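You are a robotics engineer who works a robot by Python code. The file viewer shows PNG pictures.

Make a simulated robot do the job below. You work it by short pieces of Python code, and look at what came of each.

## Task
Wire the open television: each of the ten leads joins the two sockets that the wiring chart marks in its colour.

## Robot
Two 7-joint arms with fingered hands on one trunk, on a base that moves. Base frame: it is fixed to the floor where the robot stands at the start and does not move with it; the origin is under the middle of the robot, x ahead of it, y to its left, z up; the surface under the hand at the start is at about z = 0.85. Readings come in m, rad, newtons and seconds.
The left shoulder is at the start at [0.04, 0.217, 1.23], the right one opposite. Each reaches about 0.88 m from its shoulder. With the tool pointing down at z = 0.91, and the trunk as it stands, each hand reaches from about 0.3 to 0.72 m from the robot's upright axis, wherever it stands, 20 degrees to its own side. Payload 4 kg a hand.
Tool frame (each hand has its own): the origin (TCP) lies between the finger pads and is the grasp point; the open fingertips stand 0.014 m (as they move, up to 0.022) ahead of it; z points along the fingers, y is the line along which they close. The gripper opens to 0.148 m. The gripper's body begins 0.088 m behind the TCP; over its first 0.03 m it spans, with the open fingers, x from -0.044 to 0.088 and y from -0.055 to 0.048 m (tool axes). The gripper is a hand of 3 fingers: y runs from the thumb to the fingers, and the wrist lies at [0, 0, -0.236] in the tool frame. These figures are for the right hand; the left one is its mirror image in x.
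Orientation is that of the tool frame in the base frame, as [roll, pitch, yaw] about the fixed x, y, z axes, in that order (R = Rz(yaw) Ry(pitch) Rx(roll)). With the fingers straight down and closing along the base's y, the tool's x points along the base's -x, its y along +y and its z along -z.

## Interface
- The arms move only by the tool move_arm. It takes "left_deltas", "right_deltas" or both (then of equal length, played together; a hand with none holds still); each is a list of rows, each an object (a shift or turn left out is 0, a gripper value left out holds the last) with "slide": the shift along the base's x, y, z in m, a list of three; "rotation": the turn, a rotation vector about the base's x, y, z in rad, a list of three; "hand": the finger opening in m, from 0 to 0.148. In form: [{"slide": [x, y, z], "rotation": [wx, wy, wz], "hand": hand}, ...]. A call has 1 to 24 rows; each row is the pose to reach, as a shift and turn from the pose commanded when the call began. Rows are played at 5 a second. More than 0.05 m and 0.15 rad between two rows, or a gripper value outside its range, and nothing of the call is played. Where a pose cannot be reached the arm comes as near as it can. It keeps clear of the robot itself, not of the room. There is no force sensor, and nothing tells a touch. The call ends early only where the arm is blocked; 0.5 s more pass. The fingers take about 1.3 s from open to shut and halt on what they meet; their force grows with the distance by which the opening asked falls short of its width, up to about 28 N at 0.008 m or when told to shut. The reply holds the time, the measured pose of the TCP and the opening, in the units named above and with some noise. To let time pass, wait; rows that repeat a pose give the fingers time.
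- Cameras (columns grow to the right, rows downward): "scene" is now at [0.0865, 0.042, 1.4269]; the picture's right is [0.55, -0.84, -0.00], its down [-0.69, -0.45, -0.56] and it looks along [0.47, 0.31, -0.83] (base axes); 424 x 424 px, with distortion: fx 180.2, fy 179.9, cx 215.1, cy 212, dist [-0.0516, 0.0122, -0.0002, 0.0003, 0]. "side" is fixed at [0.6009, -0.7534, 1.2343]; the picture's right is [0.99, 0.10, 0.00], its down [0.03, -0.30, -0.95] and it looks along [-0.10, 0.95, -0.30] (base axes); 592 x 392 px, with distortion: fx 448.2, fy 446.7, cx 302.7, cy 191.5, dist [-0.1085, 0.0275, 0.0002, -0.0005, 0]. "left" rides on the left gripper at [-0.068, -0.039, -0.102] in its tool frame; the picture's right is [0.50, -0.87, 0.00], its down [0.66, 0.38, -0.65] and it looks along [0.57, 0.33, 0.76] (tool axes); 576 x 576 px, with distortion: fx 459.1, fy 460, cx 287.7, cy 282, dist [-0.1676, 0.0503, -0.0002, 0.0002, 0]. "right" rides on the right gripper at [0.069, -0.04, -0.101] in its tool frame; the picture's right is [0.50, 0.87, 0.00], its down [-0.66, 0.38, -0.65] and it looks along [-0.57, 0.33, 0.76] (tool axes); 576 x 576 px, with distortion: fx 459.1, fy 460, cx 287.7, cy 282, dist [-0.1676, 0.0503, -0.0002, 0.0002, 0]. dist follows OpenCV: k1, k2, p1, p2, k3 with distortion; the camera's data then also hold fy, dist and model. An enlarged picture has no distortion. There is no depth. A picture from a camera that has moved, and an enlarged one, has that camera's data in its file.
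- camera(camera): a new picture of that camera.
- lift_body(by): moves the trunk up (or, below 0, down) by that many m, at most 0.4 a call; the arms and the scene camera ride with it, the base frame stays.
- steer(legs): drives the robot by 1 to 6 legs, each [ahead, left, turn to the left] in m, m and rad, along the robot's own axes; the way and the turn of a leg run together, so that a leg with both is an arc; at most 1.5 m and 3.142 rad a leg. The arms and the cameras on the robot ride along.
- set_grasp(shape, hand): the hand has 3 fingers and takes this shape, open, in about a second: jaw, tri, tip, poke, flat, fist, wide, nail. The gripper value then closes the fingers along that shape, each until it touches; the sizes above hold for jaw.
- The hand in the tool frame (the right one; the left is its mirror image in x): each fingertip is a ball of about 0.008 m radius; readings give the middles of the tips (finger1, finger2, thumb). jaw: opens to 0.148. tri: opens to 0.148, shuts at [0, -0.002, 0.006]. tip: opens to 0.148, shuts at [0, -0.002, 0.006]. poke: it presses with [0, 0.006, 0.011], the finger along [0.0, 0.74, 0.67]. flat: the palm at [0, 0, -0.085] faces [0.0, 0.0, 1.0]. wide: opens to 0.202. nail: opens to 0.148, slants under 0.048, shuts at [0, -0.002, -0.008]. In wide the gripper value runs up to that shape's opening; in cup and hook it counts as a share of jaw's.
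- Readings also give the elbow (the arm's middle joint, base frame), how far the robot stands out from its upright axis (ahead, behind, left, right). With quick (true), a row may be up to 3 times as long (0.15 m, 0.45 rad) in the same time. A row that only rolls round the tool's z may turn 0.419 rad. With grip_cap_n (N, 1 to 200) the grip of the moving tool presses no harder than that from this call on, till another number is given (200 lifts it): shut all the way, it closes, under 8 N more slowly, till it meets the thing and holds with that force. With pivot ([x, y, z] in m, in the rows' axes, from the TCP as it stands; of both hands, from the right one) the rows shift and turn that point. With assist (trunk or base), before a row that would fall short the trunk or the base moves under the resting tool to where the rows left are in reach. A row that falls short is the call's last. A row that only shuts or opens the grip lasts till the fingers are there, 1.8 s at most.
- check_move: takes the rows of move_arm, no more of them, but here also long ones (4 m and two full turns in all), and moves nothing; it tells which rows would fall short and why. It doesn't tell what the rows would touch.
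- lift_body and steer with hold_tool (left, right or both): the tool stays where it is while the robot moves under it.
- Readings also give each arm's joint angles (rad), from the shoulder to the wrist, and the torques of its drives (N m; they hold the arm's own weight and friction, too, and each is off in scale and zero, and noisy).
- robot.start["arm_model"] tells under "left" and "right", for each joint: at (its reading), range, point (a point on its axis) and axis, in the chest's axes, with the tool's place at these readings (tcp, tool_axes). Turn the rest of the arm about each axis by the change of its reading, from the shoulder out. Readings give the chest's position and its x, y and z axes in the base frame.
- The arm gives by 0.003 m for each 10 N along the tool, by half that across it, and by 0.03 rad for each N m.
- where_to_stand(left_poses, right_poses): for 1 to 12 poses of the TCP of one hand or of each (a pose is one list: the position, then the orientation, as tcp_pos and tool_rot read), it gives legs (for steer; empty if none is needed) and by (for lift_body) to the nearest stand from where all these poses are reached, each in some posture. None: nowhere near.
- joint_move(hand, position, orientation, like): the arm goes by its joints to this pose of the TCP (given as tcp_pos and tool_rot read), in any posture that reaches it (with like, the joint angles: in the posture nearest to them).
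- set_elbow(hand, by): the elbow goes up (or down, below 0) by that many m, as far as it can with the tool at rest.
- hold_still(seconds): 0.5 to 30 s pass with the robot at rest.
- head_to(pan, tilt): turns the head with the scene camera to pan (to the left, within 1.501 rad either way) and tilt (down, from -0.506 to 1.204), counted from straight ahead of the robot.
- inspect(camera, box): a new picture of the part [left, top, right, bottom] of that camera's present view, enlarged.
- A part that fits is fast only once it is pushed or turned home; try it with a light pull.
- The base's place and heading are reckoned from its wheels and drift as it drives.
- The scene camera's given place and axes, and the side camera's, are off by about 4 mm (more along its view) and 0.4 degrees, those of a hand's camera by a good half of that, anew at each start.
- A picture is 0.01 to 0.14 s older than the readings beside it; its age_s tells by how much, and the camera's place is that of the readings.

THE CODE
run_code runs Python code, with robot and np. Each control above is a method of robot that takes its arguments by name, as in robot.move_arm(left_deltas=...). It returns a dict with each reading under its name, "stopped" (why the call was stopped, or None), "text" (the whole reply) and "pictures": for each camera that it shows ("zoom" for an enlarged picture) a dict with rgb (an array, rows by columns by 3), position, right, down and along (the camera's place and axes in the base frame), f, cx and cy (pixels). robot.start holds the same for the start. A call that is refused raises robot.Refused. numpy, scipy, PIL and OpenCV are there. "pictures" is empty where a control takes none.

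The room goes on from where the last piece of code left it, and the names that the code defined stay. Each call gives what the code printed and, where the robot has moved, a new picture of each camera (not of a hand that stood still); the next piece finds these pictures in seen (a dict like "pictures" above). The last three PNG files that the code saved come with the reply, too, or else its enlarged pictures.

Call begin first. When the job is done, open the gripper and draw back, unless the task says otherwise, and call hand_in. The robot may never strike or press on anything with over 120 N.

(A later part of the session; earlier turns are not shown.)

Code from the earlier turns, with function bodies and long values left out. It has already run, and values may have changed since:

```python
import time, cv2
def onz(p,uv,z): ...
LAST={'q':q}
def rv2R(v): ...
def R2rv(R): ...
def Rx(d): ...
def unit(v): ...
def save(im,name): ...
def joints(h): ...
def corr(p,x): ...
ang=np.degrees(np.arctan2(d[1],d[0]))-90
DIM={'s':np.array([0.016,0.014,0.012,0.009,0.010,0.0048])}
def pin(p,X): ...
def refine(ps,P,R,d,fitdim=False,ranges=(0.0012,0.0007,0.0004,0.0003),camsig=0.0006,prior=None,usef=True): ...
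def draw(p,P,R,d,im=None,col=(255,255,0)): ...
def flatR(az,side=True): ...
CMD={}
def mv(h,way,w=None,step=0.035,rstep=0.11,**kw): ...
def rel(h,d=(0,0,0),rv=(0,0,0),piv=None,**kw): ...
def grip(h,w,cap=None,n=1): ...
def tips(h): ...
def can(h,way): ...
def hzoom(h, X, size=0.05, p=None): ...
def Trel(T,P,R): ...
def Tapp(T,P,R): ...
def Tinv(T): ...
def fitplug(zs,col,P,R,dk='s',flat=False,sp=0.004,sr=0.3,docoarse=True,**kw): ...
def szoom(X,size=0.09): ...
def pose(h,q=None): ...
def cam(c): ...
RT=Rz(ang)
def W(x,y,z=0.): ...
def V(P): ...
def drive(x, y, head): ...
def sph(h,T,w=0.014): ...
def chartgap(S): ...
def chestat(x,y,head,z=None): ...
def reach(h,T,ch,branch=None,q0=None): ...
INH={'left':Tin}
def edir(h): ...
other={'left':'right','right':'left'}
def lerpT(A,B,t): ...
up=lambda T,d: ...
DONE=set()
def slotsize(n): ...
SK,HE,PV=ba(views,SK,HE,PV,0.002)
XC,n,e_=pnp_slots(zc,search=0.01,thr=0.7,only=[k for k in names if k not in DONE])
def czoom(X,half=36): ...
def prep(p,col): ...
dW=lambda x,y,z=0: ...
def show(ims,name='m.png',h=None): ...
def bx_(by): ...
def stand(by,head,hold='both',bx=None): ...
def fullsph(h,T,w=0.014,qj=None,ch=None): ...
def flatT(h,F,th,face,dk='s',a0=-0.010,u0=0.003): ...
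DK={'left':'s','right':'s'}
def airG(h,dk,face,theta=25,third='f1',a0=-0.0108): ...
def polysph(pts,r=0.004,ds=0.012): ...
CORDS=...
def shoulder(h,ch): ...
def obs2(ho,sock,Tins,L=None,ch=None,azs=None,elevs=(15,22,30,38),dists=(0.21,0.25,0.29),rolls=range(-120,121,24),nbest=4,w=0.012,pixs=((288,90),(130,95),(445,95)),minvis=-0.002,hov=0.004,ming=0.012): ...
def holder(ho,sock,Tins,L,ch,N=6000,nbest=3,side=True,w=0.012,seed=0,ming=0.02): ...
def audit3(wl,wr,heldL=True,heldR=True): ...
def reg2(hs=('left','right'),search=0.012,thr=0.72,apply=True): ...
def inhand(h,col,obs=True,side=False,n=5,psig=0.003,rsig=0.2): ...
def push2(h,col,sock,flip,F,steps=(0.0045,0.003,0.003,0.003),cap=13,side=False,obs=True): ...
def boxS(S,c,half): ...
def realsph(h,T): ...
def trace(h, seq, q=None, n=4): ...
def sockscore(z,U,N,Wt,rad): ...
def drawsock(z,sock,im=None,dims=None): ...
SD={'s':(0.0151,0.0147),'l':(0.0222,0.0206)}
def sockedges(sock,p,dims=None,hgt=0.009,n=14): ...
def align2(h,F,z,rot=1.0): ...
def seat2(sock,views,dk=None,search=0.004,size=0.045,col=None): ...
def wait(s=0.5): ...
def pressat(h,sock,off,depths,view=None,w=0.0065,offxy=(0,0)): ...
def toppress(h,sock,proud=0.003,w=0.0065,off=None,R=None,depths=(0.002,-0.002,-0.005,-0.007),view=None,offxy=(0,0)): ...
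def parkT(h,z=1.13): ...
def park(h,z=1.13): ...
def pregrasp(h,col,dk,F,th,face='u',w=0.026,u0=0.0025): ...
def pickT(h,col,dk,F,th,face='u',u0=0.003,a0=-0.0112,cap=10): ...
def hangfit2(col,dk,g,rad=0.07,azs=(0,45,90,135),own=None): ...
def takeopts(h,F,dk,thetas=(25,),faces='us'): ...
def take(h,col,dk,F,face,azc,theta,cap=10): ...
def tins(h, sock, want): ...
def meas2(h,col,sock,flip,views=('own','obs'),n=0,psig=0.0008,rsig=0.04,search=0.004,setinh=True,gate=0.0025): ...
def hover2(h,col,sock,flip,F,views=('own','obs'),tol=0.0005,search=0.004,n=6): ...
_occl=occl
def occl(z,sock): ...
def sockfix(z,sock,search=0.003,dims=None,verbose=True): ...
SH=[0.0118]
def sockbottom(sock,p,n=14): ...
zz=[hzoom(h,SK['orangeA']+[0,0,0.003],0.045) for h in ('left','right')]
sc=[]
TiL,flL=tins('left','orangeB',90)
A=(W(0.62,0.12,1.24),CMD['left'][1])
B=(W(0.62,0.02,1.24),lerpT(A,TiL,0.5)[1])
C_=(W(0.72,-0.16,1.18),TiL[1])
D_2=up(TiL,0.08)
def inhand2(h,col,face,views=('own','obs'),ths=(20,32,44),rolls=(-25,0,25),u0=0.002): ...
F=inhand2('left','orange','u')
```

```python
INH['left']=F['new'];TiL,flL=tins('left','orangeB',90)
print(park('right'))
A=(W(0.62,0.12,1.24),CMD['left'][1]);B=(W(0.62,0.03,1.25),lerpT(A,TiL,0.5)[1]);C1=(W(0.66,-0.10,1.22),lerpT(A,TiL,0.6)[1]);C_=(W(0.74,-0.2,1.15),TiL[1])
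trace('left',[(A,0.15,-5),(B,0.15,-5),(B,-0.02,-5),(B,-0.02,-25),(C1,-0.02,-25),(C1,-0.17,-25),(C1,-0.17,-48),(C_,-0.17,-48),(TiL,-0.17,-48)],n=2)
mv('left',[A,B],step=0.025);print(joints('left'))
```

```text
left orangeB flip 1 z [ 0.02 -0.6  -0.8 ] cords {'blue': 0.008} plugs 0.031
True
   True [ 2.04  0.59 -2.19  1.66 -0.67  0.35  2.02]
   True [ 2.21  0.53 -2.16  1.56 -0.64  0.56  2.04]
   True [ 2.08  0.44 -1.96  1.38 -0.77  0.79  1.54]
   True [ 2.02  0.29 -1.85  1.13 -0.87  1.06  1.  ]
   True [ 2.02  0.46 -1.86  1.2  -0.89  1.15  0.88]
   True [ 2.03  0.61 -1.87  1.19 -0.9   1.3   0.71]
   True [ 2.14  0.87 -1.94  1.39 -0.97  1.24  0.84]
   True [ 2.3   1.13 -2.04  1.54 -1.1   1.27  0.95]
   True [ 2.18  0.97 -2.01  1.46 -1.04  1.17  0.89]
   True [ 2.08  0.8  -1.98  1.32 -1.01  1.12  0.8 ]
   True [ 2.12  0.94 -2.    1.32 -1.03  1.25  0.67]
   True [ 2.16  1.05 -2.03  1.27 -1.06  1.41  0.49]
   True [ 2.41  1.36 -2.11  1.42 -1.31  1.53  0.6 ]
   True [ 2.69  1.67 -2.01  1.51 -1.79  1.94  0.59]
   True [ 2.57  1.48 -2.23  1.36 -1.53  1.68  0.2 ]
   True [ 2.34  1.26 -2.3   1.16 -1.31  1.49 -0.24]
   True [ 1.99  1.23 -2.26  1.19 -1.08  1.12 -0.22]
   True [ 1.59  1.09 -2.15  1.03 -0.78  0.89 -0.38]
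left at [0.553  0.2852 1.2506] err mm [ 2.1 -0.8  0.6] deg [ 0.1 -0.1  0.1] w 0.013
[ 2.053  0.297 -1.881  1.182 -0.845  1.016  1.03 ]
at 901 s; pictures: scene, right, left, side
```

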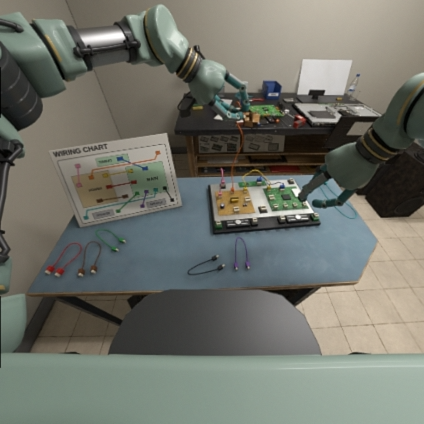

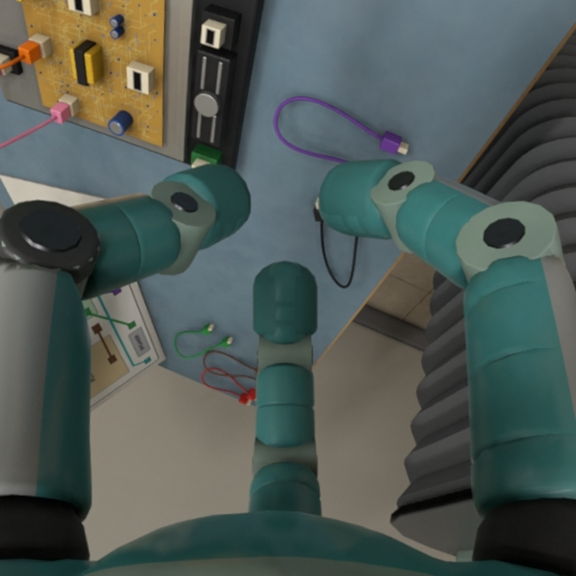

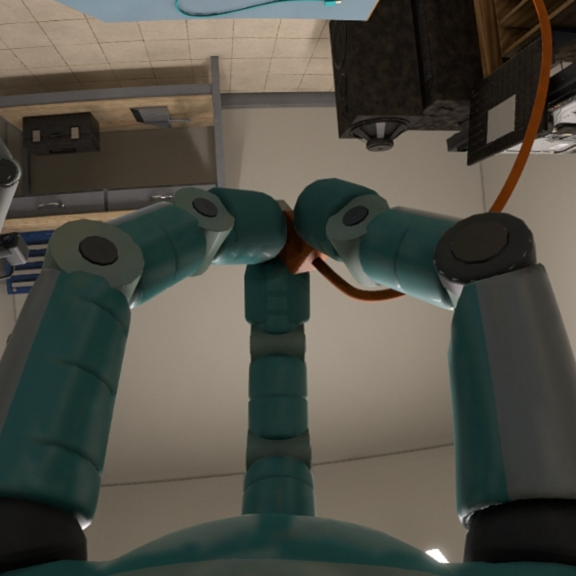

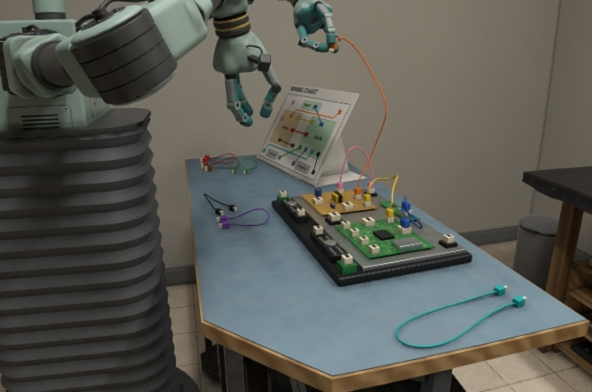

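```python
stand(-0.02,-25,hold='left')
mv('left',[C1],step=0.025,verbose=False)
stand(-0.17,-48,hold='left')
ok,t=can('left',[C_,up(TiL,0.09),TiL]);print(ok,t)
if ok:
    mv('left',[C_,up(TiL,0.09)],step=0.025);wait(1);reg2(['left']);print(joints('left'),joints('right'))
    F=inhand2('left','orange','u',views=('own','side'),ths=(30,40),rolls=(-10,10));show(F['ims'],h=480)
```

```text
base [ 0.0068 -0.0227  0.    ] -24.7 None {'left': array([ 0.4,  0.6, -0.8]), 'right': array([  10.2, -316.5,    0.6])}
base [-0.0159 -0.1715  0.    ] -47.9 None {'left': array([-1.1, -2.9,  0. ]), 'right': array([ -82.1, -289.2,    0.9])}
True every row is in reach
left at [0.7943 0.0625 0.9957] err mm [-1.9 -1.  -1.8] deg [-0.1  0.3 -0.3] w 0.0129
reg2 few [('left', 'orangeB')]
[ 1.705  1.175 -1.934  1.145 -1.183  1.107 -0.164] [ 1.56   1.061 -1.084  2.18   2.407 -1.988 -1.161]
[66, 46, 46, 43, 41, 38] vs nominal30: dP(a,u,s) [ 0.2  1.3 -0.4] dR [ 7.9 -0.3 15.2] theta 45
at 923 s; pictures: scene, right, left, side, m.png
```

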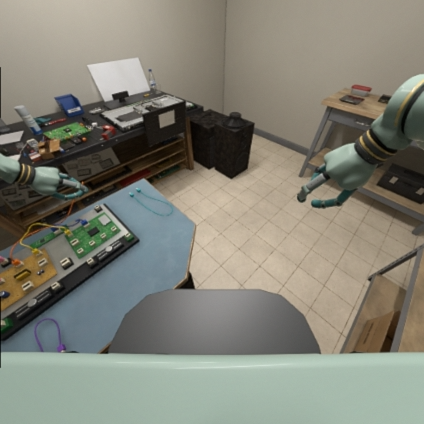

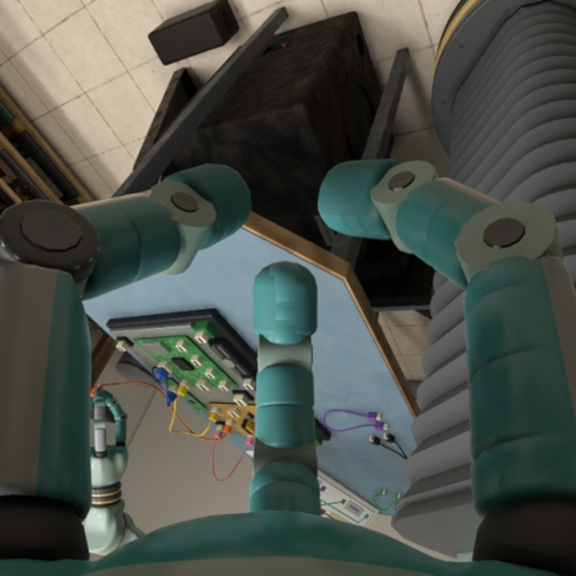

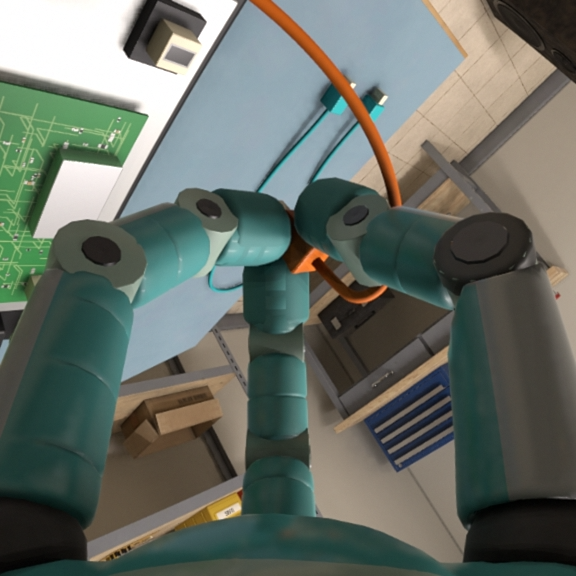

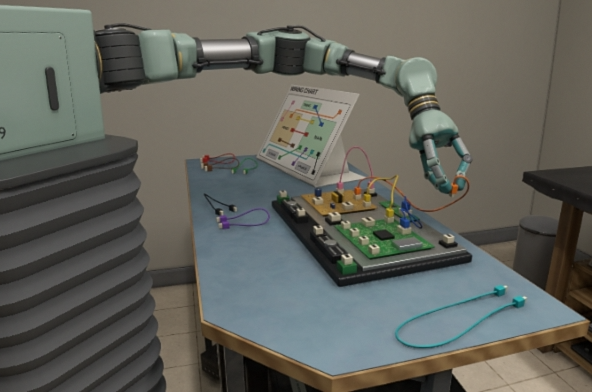

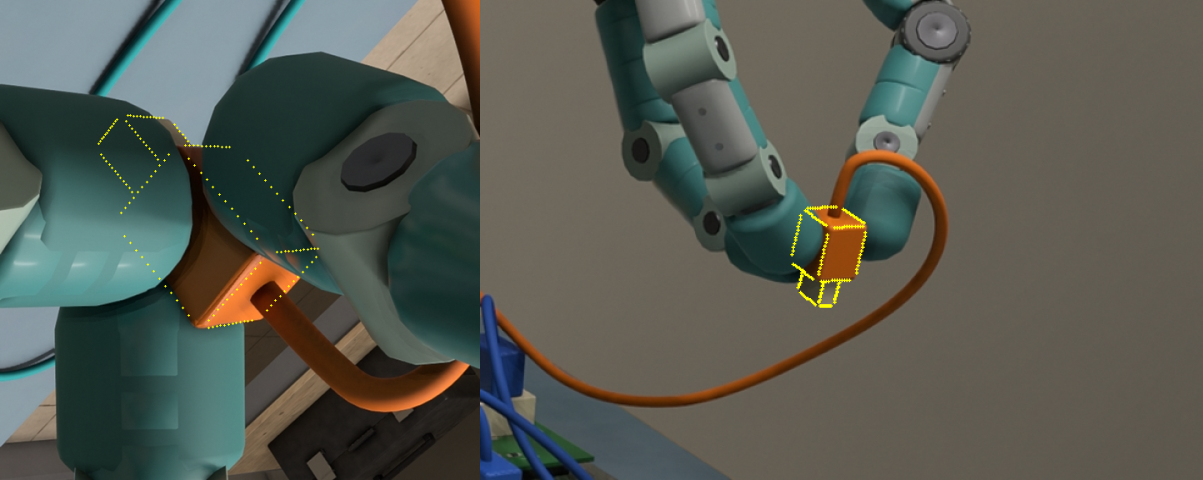

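```python
INH['left']=F['new'];TiL,flL=tins('left','orangeB',90)
mv('left',[up(TiL,0.05),up(TiL,0.018)],step=0.015);wait(0.5)
VW=('own','side')
F=meas2('left','orange','orangeB',flL,VW,search=0.007,n=2,gate=0.006,psig=0.002);show(F['ims'])
```

```text
left orangeB flip 1 z [ 0.08 -0.7  -0.71] cords {'blue': 0.001} plugs 0.027
left at [0.7947 0.0636 0.925 ] err mm [-0.4  0.   0.8] deg [-0.1 -0.1  0.2] w 0.0134
tip-slot [-2.5 -0.3 11.1] rot [0.  1.  2.7] inl 87/131 cam [[0.7, -1.4], [-0.4, 0.0]] vs hand [-0.3 -0.5  0. ] [0.  1.1 2.4]
at 925 s; pictures: scene, left, side, m.png
```

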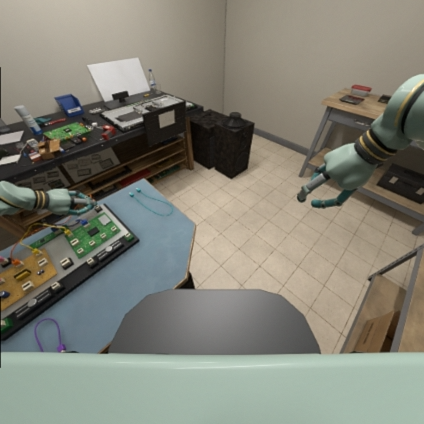

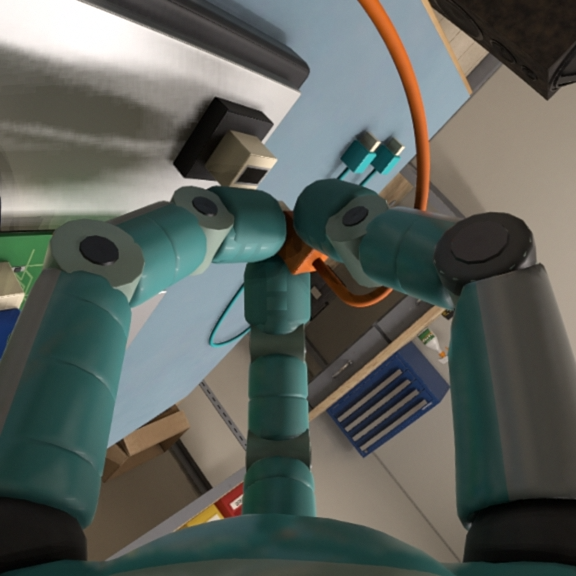

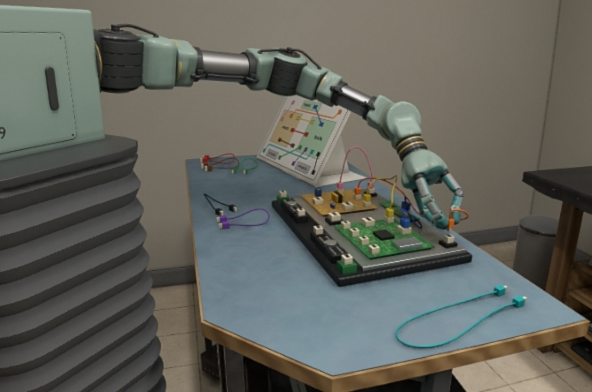

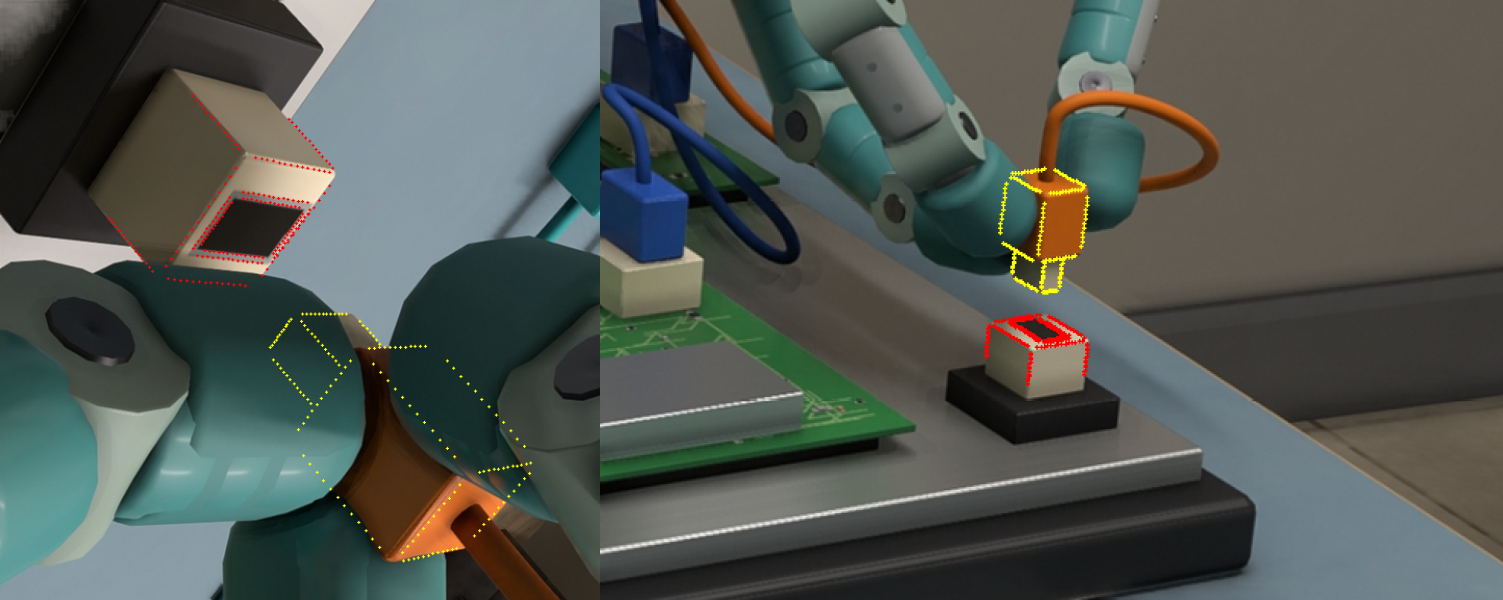

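```python
F=hover2('left','orange','orangeB',flL,F,VW,search=0.005);ims=[F['ims'][0]]
if F['ok']:ims=ims+push2('left','orange','orangeB',flL,F,steps=(F['e'][2]+0.003,0.003,0.003,0.003),cap=12,obs=False,side=True)
else:ims=F['ims']
show(ims)
```

```text
tip-slot [ 0.2 -1.   5. ] rot [-0.6  0.4  0.7] inl 83/130 cam [[0.4, 0.1], [-0.4, 0.0]] vs hand [-0.1 -0.3  0.1] [-0.4  0.   1. ]
tip-slot [ 0.4 -2.   2.8] rot [-3.9  2.2  1.6] inl 98/129 cam [[0.5, 0.3], [-0.4, 0.4]] vs hand [-0.5 -0.8 -0.1] [-3.4  1.9  0.8]
tip-slot [-0.9  0.5  2.4] rot [ 0.  -0.   0.6] inl 94/129 cam [[1.2, -0.7], [-0.4, 0.4]] vs hand [0.2 0.3 0. ] [ 0.2 -0.   0.7]
tip-slot [-0.4  0.5  2.6] rot [-0.9  0.5  0.6] inl 94/132 cam [[0.4, -1.1], [-0.4, 0.4]] vs hand [0.1 0.1 0.3] [-1.   0.5 -0.1]
depth by tool 2.5 lag 1.1 lat [ 0.6 -0.9] [-3.4  3.5  2. ]
depth by tool 3.5 lag 2.5 lat [-0.3 -0.6] [-3.4  3.5  2. ]
depth by tool 5.2 lag 3.0 lat [-0.8  0.5] [-3.4  3.5  2. ]
depth by tool 8.7 lag 2.0 lat [0.6 0.5] [-3.7  1.8  2.7]
at 935 s; pictures: scene, left, side, m.png
```

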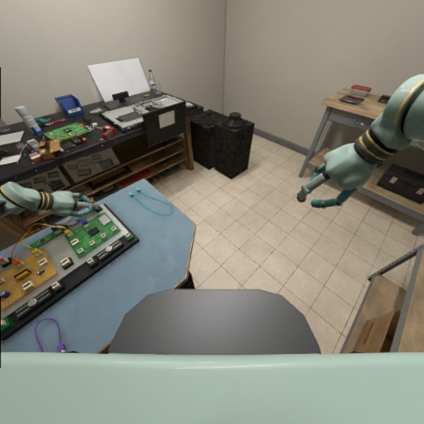

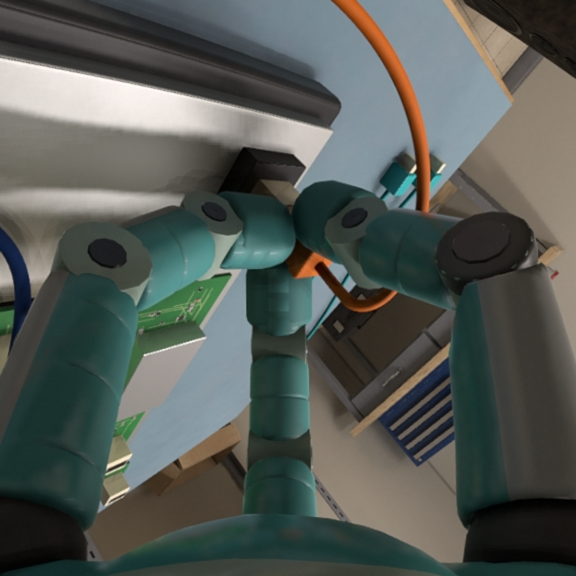

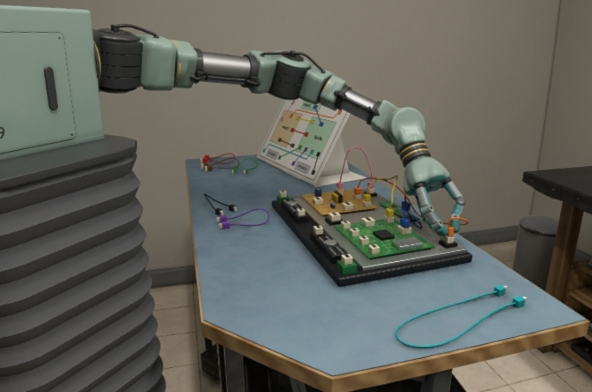

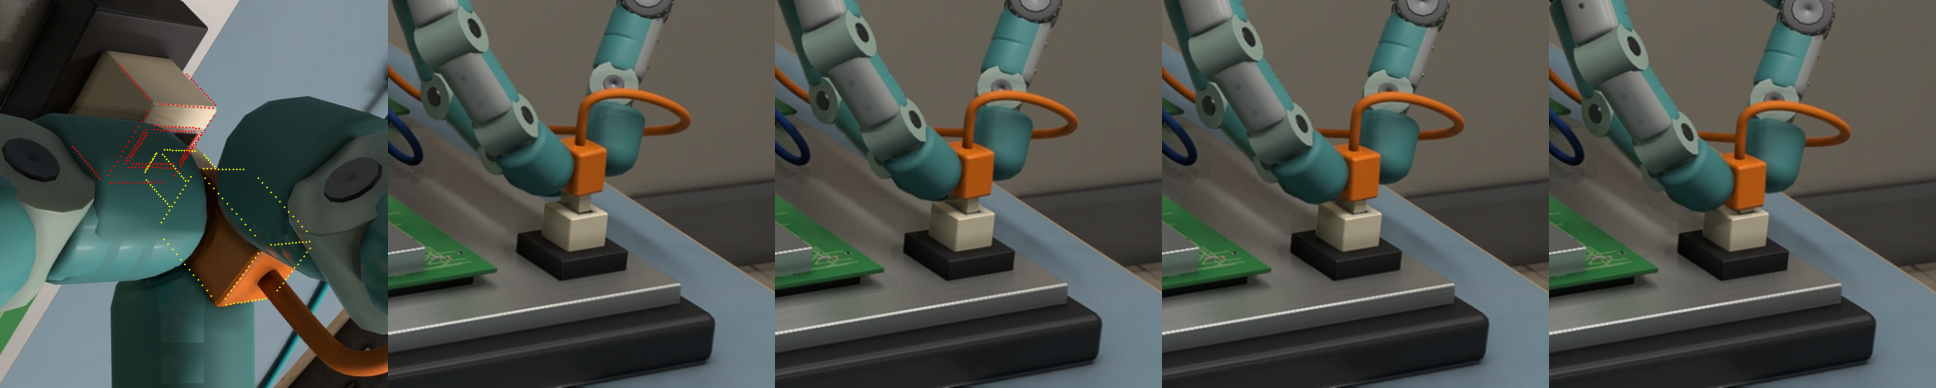

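```python
F['e']=np.array([0,0,-0.0087])
ims=push2('left','orange','orangeB',flL,F,steps=(0.003,0.003,0.002),cap=None,obs=False,side=True);show([cv2.resize(i[100:300,100:300],(480,480),interpolation=cv2.INTER_CUBIC) for i in ims],h=480)
```

```text
depth by tool 9.1 lag 3.7 lat [0.3 0.7] [-3.7  1.8  2.7]
left at [0.7975 0.0654 0.9062] err mm [ 0.7 -0.6  7.2] deg [-0.3 -0.4  0.1] w 0.0135
depth by tool 8.6 lag 5.7 lat [ 0.3 -0.7] [-3.1  2.3  2.1]
left at [0.7974 0.0656 0.9057] err mm [ 0.5 -0.3  7.2] deg [-0.4 -0.3 -0. ] w 0.0135
depth by tool 9.1 lag 5.8 lat [ 0.2 -0.4] [-2.6  1.4  0.8]
at 939 s; pictures: scene, side, m.png
```

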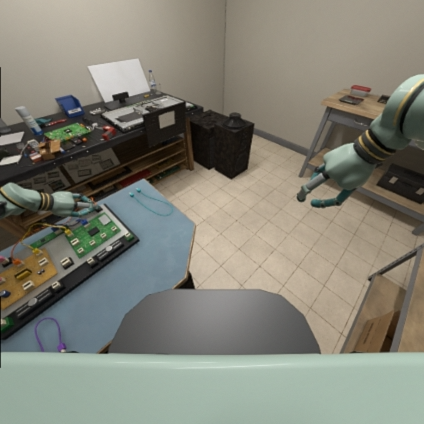

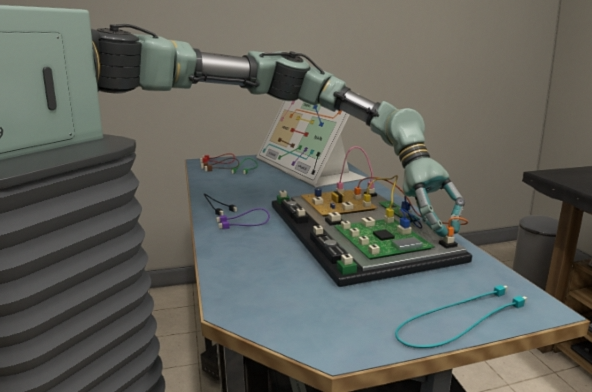

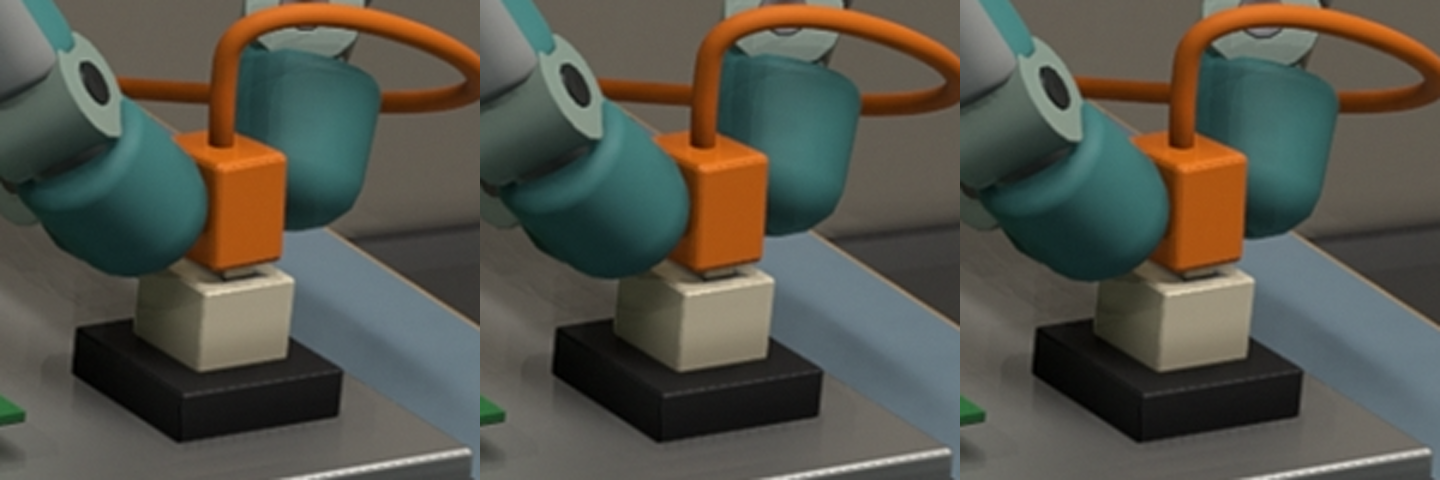

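```python
def tiltto(R,deg):
    z=R[:,2];cur=np.arccos(-z[2]);return rv2R(unit(np.cross(z,[0,0,-1.]))*(cur-np.radians(deg)))@R
def finish(h,sock,view,tilt=25,proud=0.003,depths=(0.002,-0.002,-0.005,-0.0075)):
    rel(h,(0,0,max(0.002,pose(h)[0][2]-CMD[h][0][2])),verbose=False);grip(h,0.022,cap=10);wait(1.0)
    rel(h,(0,0,0.016),step=0.006,verbose=False)
    R=CMD[h][1]
    if np.degrees(np.arccos(-R[2,2]))>tilt:
        for t in (tilt,tilt+7,tilt+14):
            R2=tiltto(R,t)
            if can(h,[(SK[sock]+[0,0,0.035],R2),(SK[sock]+[0,0,0.018],R2)])[0]:R=R2;break
    return toppress(h,sock,proud=proud,R=R,view=view,depths=depths)
ims=finish('left','orangeB','side');show([cv2.resize(i[100:300,100:300],(480,480),interpolation=cv2.INTER_CUBIC) for i in ims],h=480)
```

```text
left at [0.7964 0.0654 0.9143] err mm [-0.6 -0.4 -7.4] deg [0.5 0.4 0. ] w 0.0207
tilt 25 off -0.1
left at [0.7959 0.0623 0.9278] err mm [-0.3  0.7 -6. ] deg [0.3 0.5 0. ] w 0.0222
cmd 2.0 at 0.7 lat [-0.4  1.2]
cmd -2.0 at -1.1 lat [ 0.9 -1.4]
cmd -5.0 at -4.9 lat [-1.7  0.6]
cmd -7.5 at -5.2 lat [-1.7  0.5]
at 959 s; pictures: scene, left, side, m.png
```

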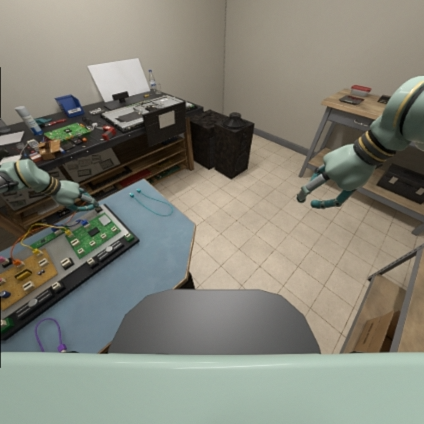

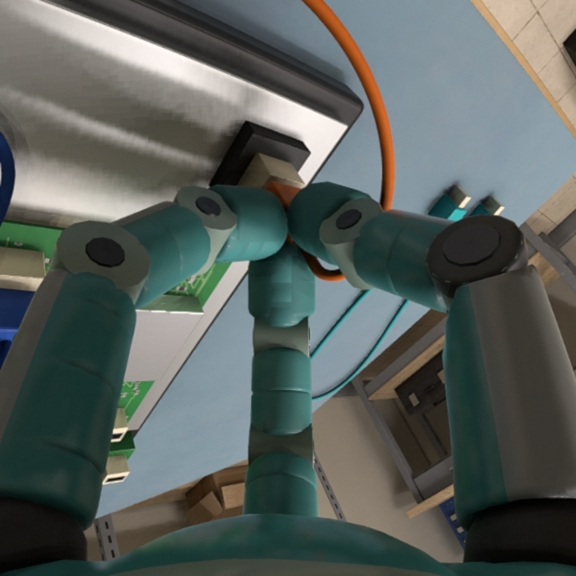

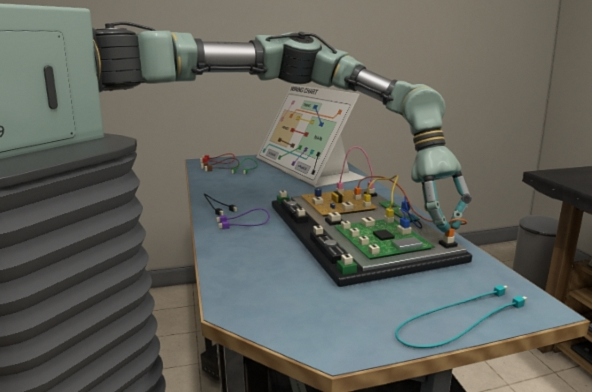

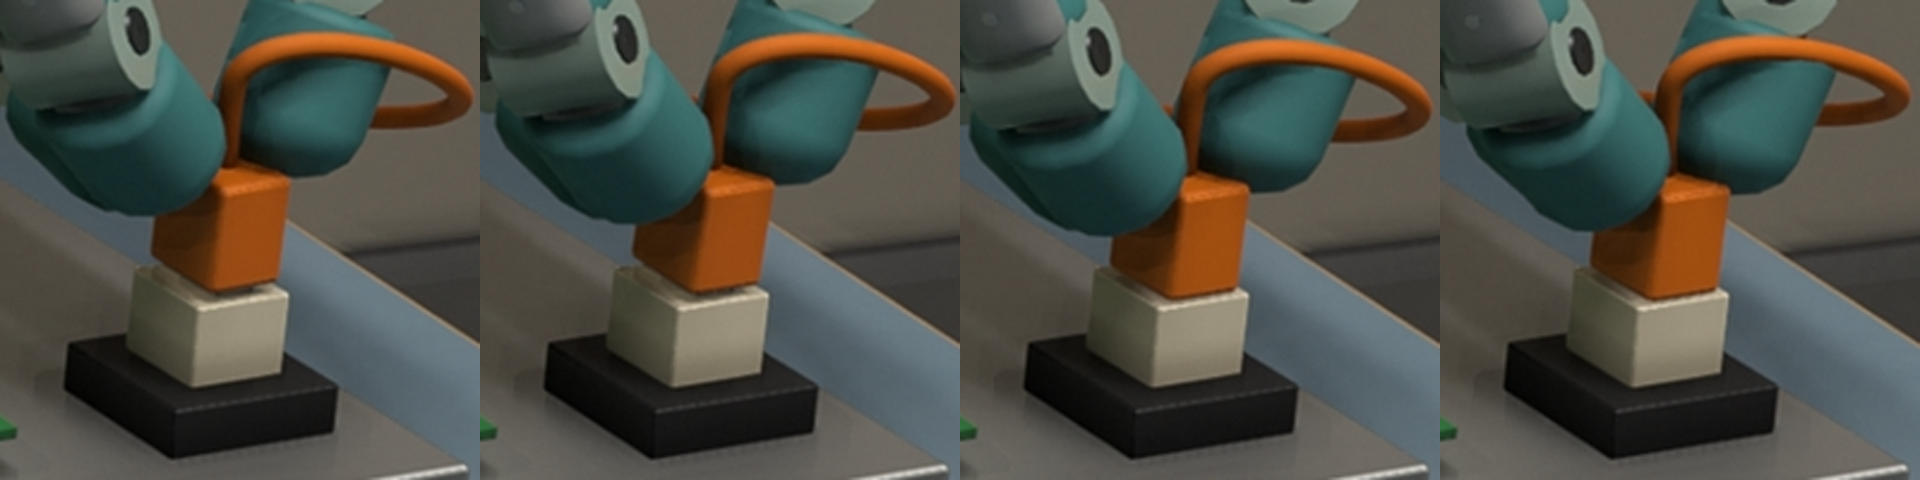

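```python
rel('left',(0,0,-0.003),verbose=False);wait(0.5);print('lag',(pose('left')[0][2]-CMD['left'][0][2])*1000)
def leave(h,out=0.02,upz=0.05,w=0.02):
    rel(h,(0,0,0.012),verbose=False);grip(h,w,cap=10);wait(0.8)
    P0,R0=CMD[h];e=unit((R0@edir(h))*[1,1,0]);mv(h,[(P0+e*out*0.3+[0,0,upz*0.5],R0),(P0+e*out+[0,0,upz],R0)],step=0.01,verbose=False);wait(0.5)
leave('left',out=0.015,upz=0.035);DONE.add('orangeB')
F=seat2('orangeB',['left','side']);show(F['ims']+[szoom(W(0.75,-0.13,0.93),0.22)['rgb']],h=480)
```

```text
lag 5.146036820093625
seat orangeB [-0.1 -0.1  0.1] tilt [ 2.  -0.9  2.2] inl 93/178 [[1.6, -0.4], [-0.4, 0.0]]
at 965 s; pictures: scene, left, side, m.png
```

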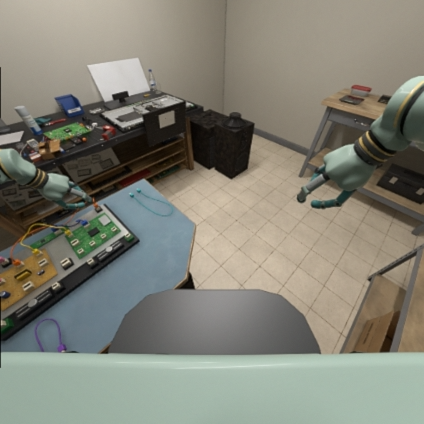

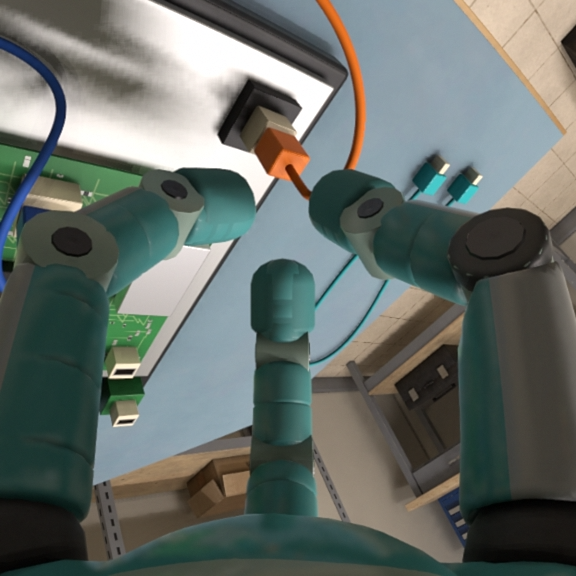

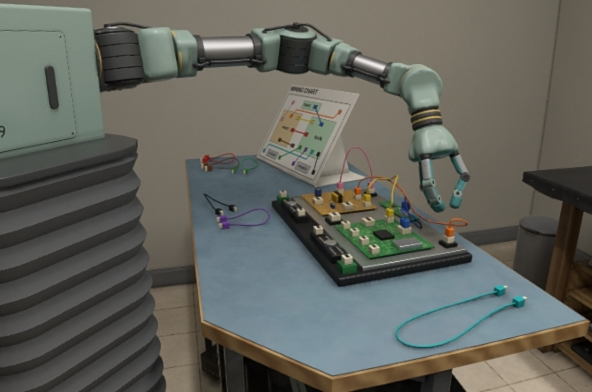

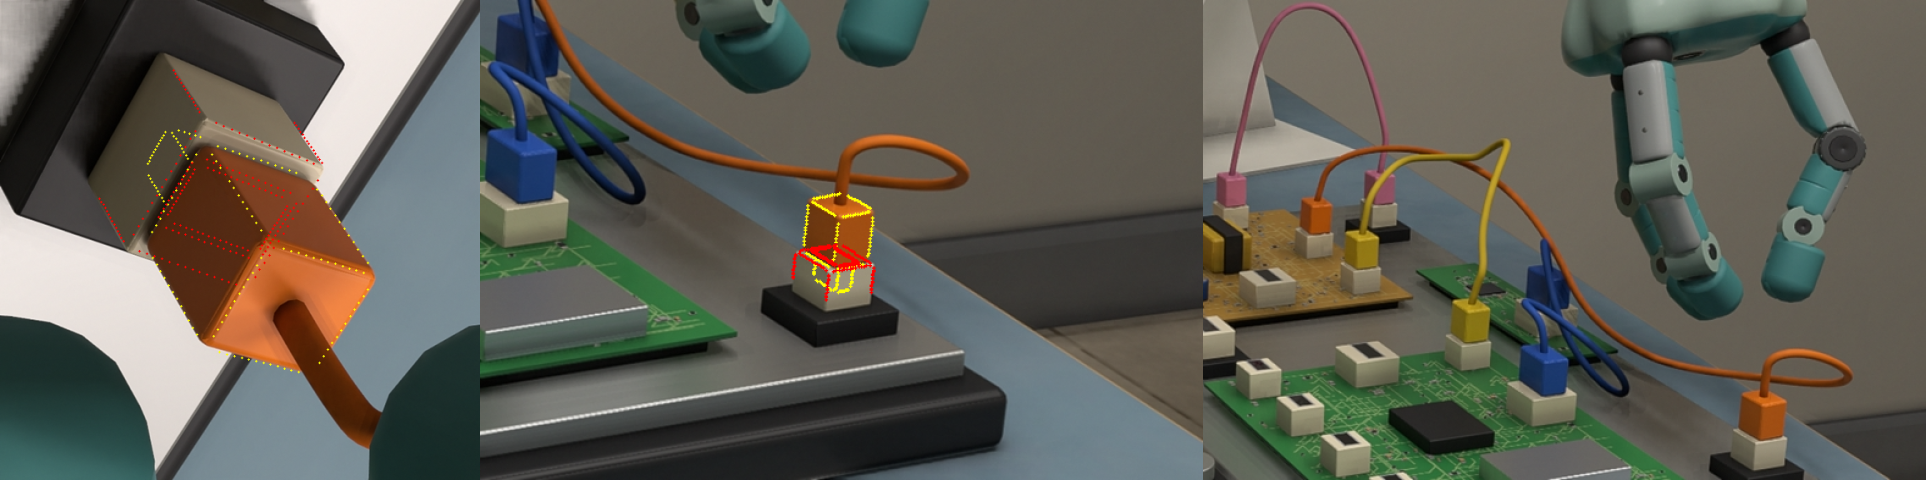

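```python
CORDS['orange']=polysph([(0.695,0.01,0.915),(0.71,0.01,0.94),(0.76,-0.02,0.935),(0.79,-0.12,0.89),(0.79,-0.22,0.9),(0.785,-0.29,0.925),(0.75,-0.284,0.93)])
rel('left',dW(-0.03,0,0.1),verbose=False);print(park('left'))
drive(bx_(0.2),0.2,0);reg2()
ps=corr(cam('scene'),XC) if False else None
z=czoom(W(0.45,0.55,0.86),70);save(z['rgb'],'a.png')
p=cam('scene');print(p['position'])
```

```text
True
base [0.0171 0.2028 0.    ] -0.3372105474319582 None
reg2 ['l:blackB', 'l:purpleB', 'l:blackA', 'l:tealA', 'l:purpleA', 'l:greenA', 'l:brownB', 'l:greenB', 'r:tealB'] shift [ 0.3 -3.1] yaw -0.29 res 0.4
[0.0261 0.2393 1.4321]
at 974 s; pictures: scene, right, left, side, a.png
```

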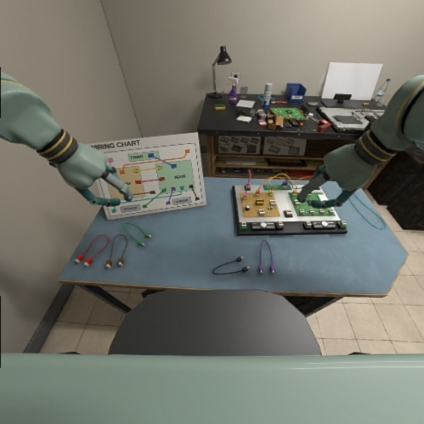

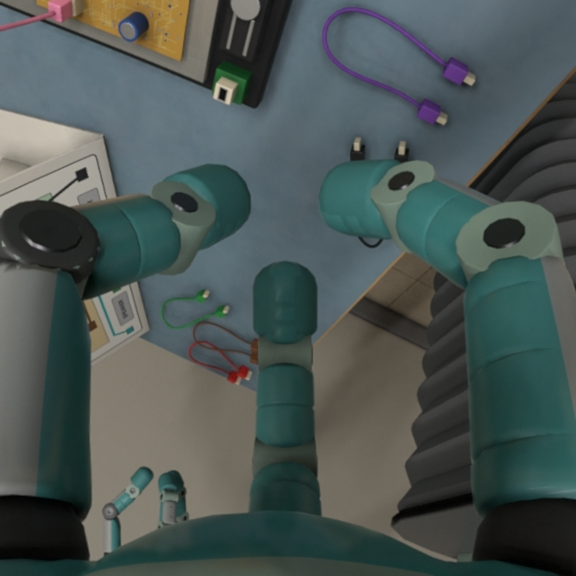

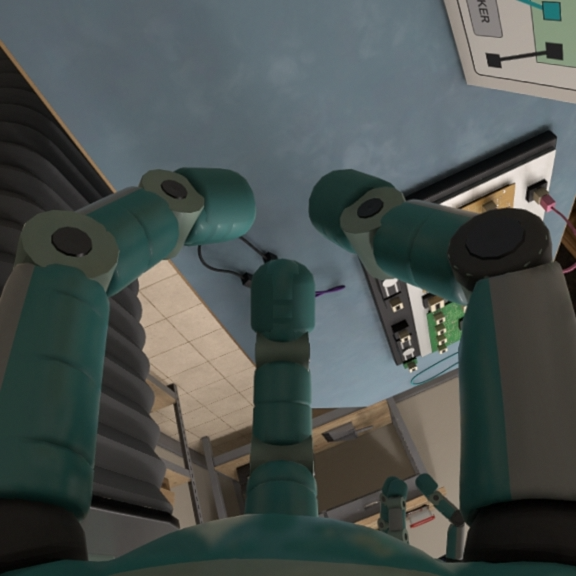

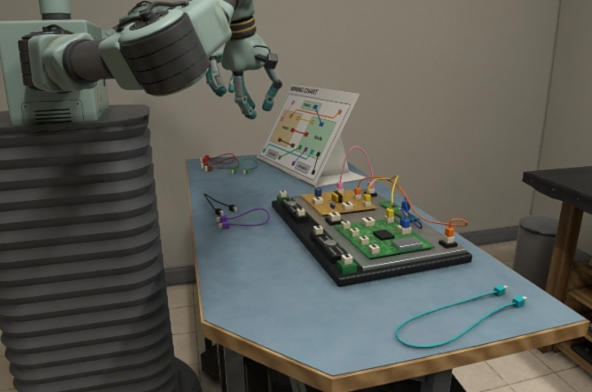

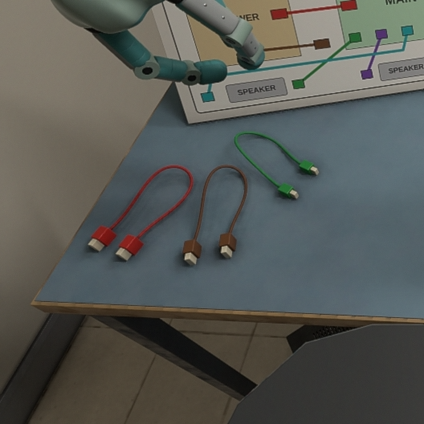

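```python
print('wall',[V(onz(z,np.array(u,float),0)).round(2) for u in [(82,316),(25,420)]],'table corner',V(onz(z,np.array([33.,301]),0.85)).round(3))
PL={}
for nm,col,dk,uv,az in [('red1','red','l',(98,244),160),('red2','red','l',(125,253),160),('brown1','brown','l',(191,256),195),('brown2','brown','l',(227,249),195),('green1','green','s',(291,193),245),('green2','green','s',(311,170),245)]:
    P=onz(z,np.array(uv,float),0.8502+DIM[dk][1]/2);zs=[szoom(P,0.04),czoom(P,36)]
    F=fitplug(zs,col,P,flatR(az+ang),dk,flat=True,sp=0.005,camsig=0.002);PL[nm]=F;print(nm,V(F['P']).round(3),'az %.0f'%(np.degrees(np.arctan2(*(RT.T@F['R'][:,0])[[1,0]]))%360),F['inl'])
def pickscan(h,F,dk,ths,bys,hs,face='u'):
    for th in ths:
        T=flatT(h,F,th,face,dk,u0=0.003);o=[]
        for by in bys:
            for hd in hs:
                ch=chestat(bx_(by),by,hd);m,qj=reach(h,T,ch)
                if m>0.15:
                    A=fullsph(h,T,0.026,qj,ch);o.append('(%.2f,%d: m%.2f ch%.3f y%.2f)'%(by,hd,m,chartgap(A),((A[0]@RT)[:,1]+A[1]).max()))
        print(h,th,'hand-chart %.3f'%chartgap(sph(h,T,0.026)),' '.join(o))
for nm in ('red2','brown2'):
    print(nm);pickscan('left',PL[nm],'l',(35,45),(0.45,0.6),(-45,-30,-15));pickscan('right',PL[nm],'l',(35,45),(0.45,0.6),(30,45,60))
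```

```text
wall [array([0.62, 1.33, 0.  ]), array([0.37, 1.34, 0.  ])] table corner [0.34  0.726 0.85 ]
red1 [0.405 0.68  0.859] az 160 116
red2 [0.393 0.643 0.859] az 160 119
brown1 [0.386 0.566 0.858] az 192 90
brown2 [0.393 0.524 0.86 ] az 191 117
green1 [0.47  0.469 0.856] az 244 108
green2 [0.506 0.452 0.855] az 243 113
red2
left 35 hand-chart 0.035 (0.45,-45: m0.36 ch-0.001 y0.85) (0.45,-30: m0.42 ch-0.005 y0.86) (0.45,-15: m0.41 ch-0.018 y0.85) (0.60,-45: m0.47 ch0.008 y0.88) (0.60,-30: m0.51 ch0.011 y0.89) (0.60,-15: m0.46 ch-0.001 y0.88)
left 45 hand-chart 0.071 (0.45,-45: m0.34 ch0.045 y0.88) (0.45,-30: m0.45 ch0.043 y0.89) (0.45,-15: m0.45 ch0.031 y0.88) (0.60,-45: m0.47 ch0.043 y0.90) (0.60,-30: m0.52 ch0.045 y0.91) (0.60,-15: m0.50 ch0.050 y0.90)
right 35 hand-chart 0.035 (0.45,30: m0.43 ch0.015 y0.68) (0.45,45: m0.45 ch0.016 y0.68) (0.45,60: m0.46 ch0.015 y0.68) (0.60,30: m0.31 ch0.014 y0.68) (0.60,45: m0.34 ch0.013 y0.68) (0.60,60: m0.21 ch0.019 y0.68)
right 45 hand-chart 0.071 (0.45,30: m0.56 ch0.050 y0.68) (0.45,45: m0.59 ch0.048 y0.68) (0.45,60: m0.59 ch0.050 y0.68) (0.60,30: m0.48 ch0.046 y0.68) (0.60,45: m0.49 ch0.046 y0.68) (0.60,60: m0.35 ch0.048 y0.68)
brown2
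left 35 hand-chart 0.030 (0.45,-45: m0.44 ch-0.006 y0.85) (0.45,-30: m0.55 ch-0.009 y0.86) (0.45,-15: m0.60 ch-0.020 y0.85) (0.60,-45: m0.62 ch0.004 y0.88) (0.60,-30: m0.70 ch0.005 y0.89) (0.60,-15: m0.69 ch-0.002 y0.88)
left 45 hand-chart 0.070 (0.45,-45: m0.41 ch0.046 y0.86) (0.45,-30: m0.54 ch0.046 y0.87) (0.45,-15: m0.60 ch0.035 y0.87) (0.60,-45: m0.59 ch0.040 y0.89) (0.60,-30: m0.68 ch0.042 y0.90) (0.60,-15: m0.68 ch0.045 y0.89)
right 35 hand-chart 0.030 (0.45,60: m0.18 ch0.013 y0.62) (0.60,45: m0.18 ch0.012 y0.62) (0.60,60: m0.26 ch0.013 y0.62)
right 45 hand-chart 0.070 (0.45,30: m0.22 ch0.050 y0.62) (0.45,45: m0.30 ch0.051 y0.63) (0.45,60: m0.38 ch0.049 y0.62) (0.60,30: m0.29 ch0.047 y0.62) (0.60,45: m0.39 ch0.047 y0.61) (0.60,60: m0.36 ch0.047 y0.61)
at 974 s; pictures: 1742_zoom.png, 1743_zoom.png, 1745_zoom.png
```

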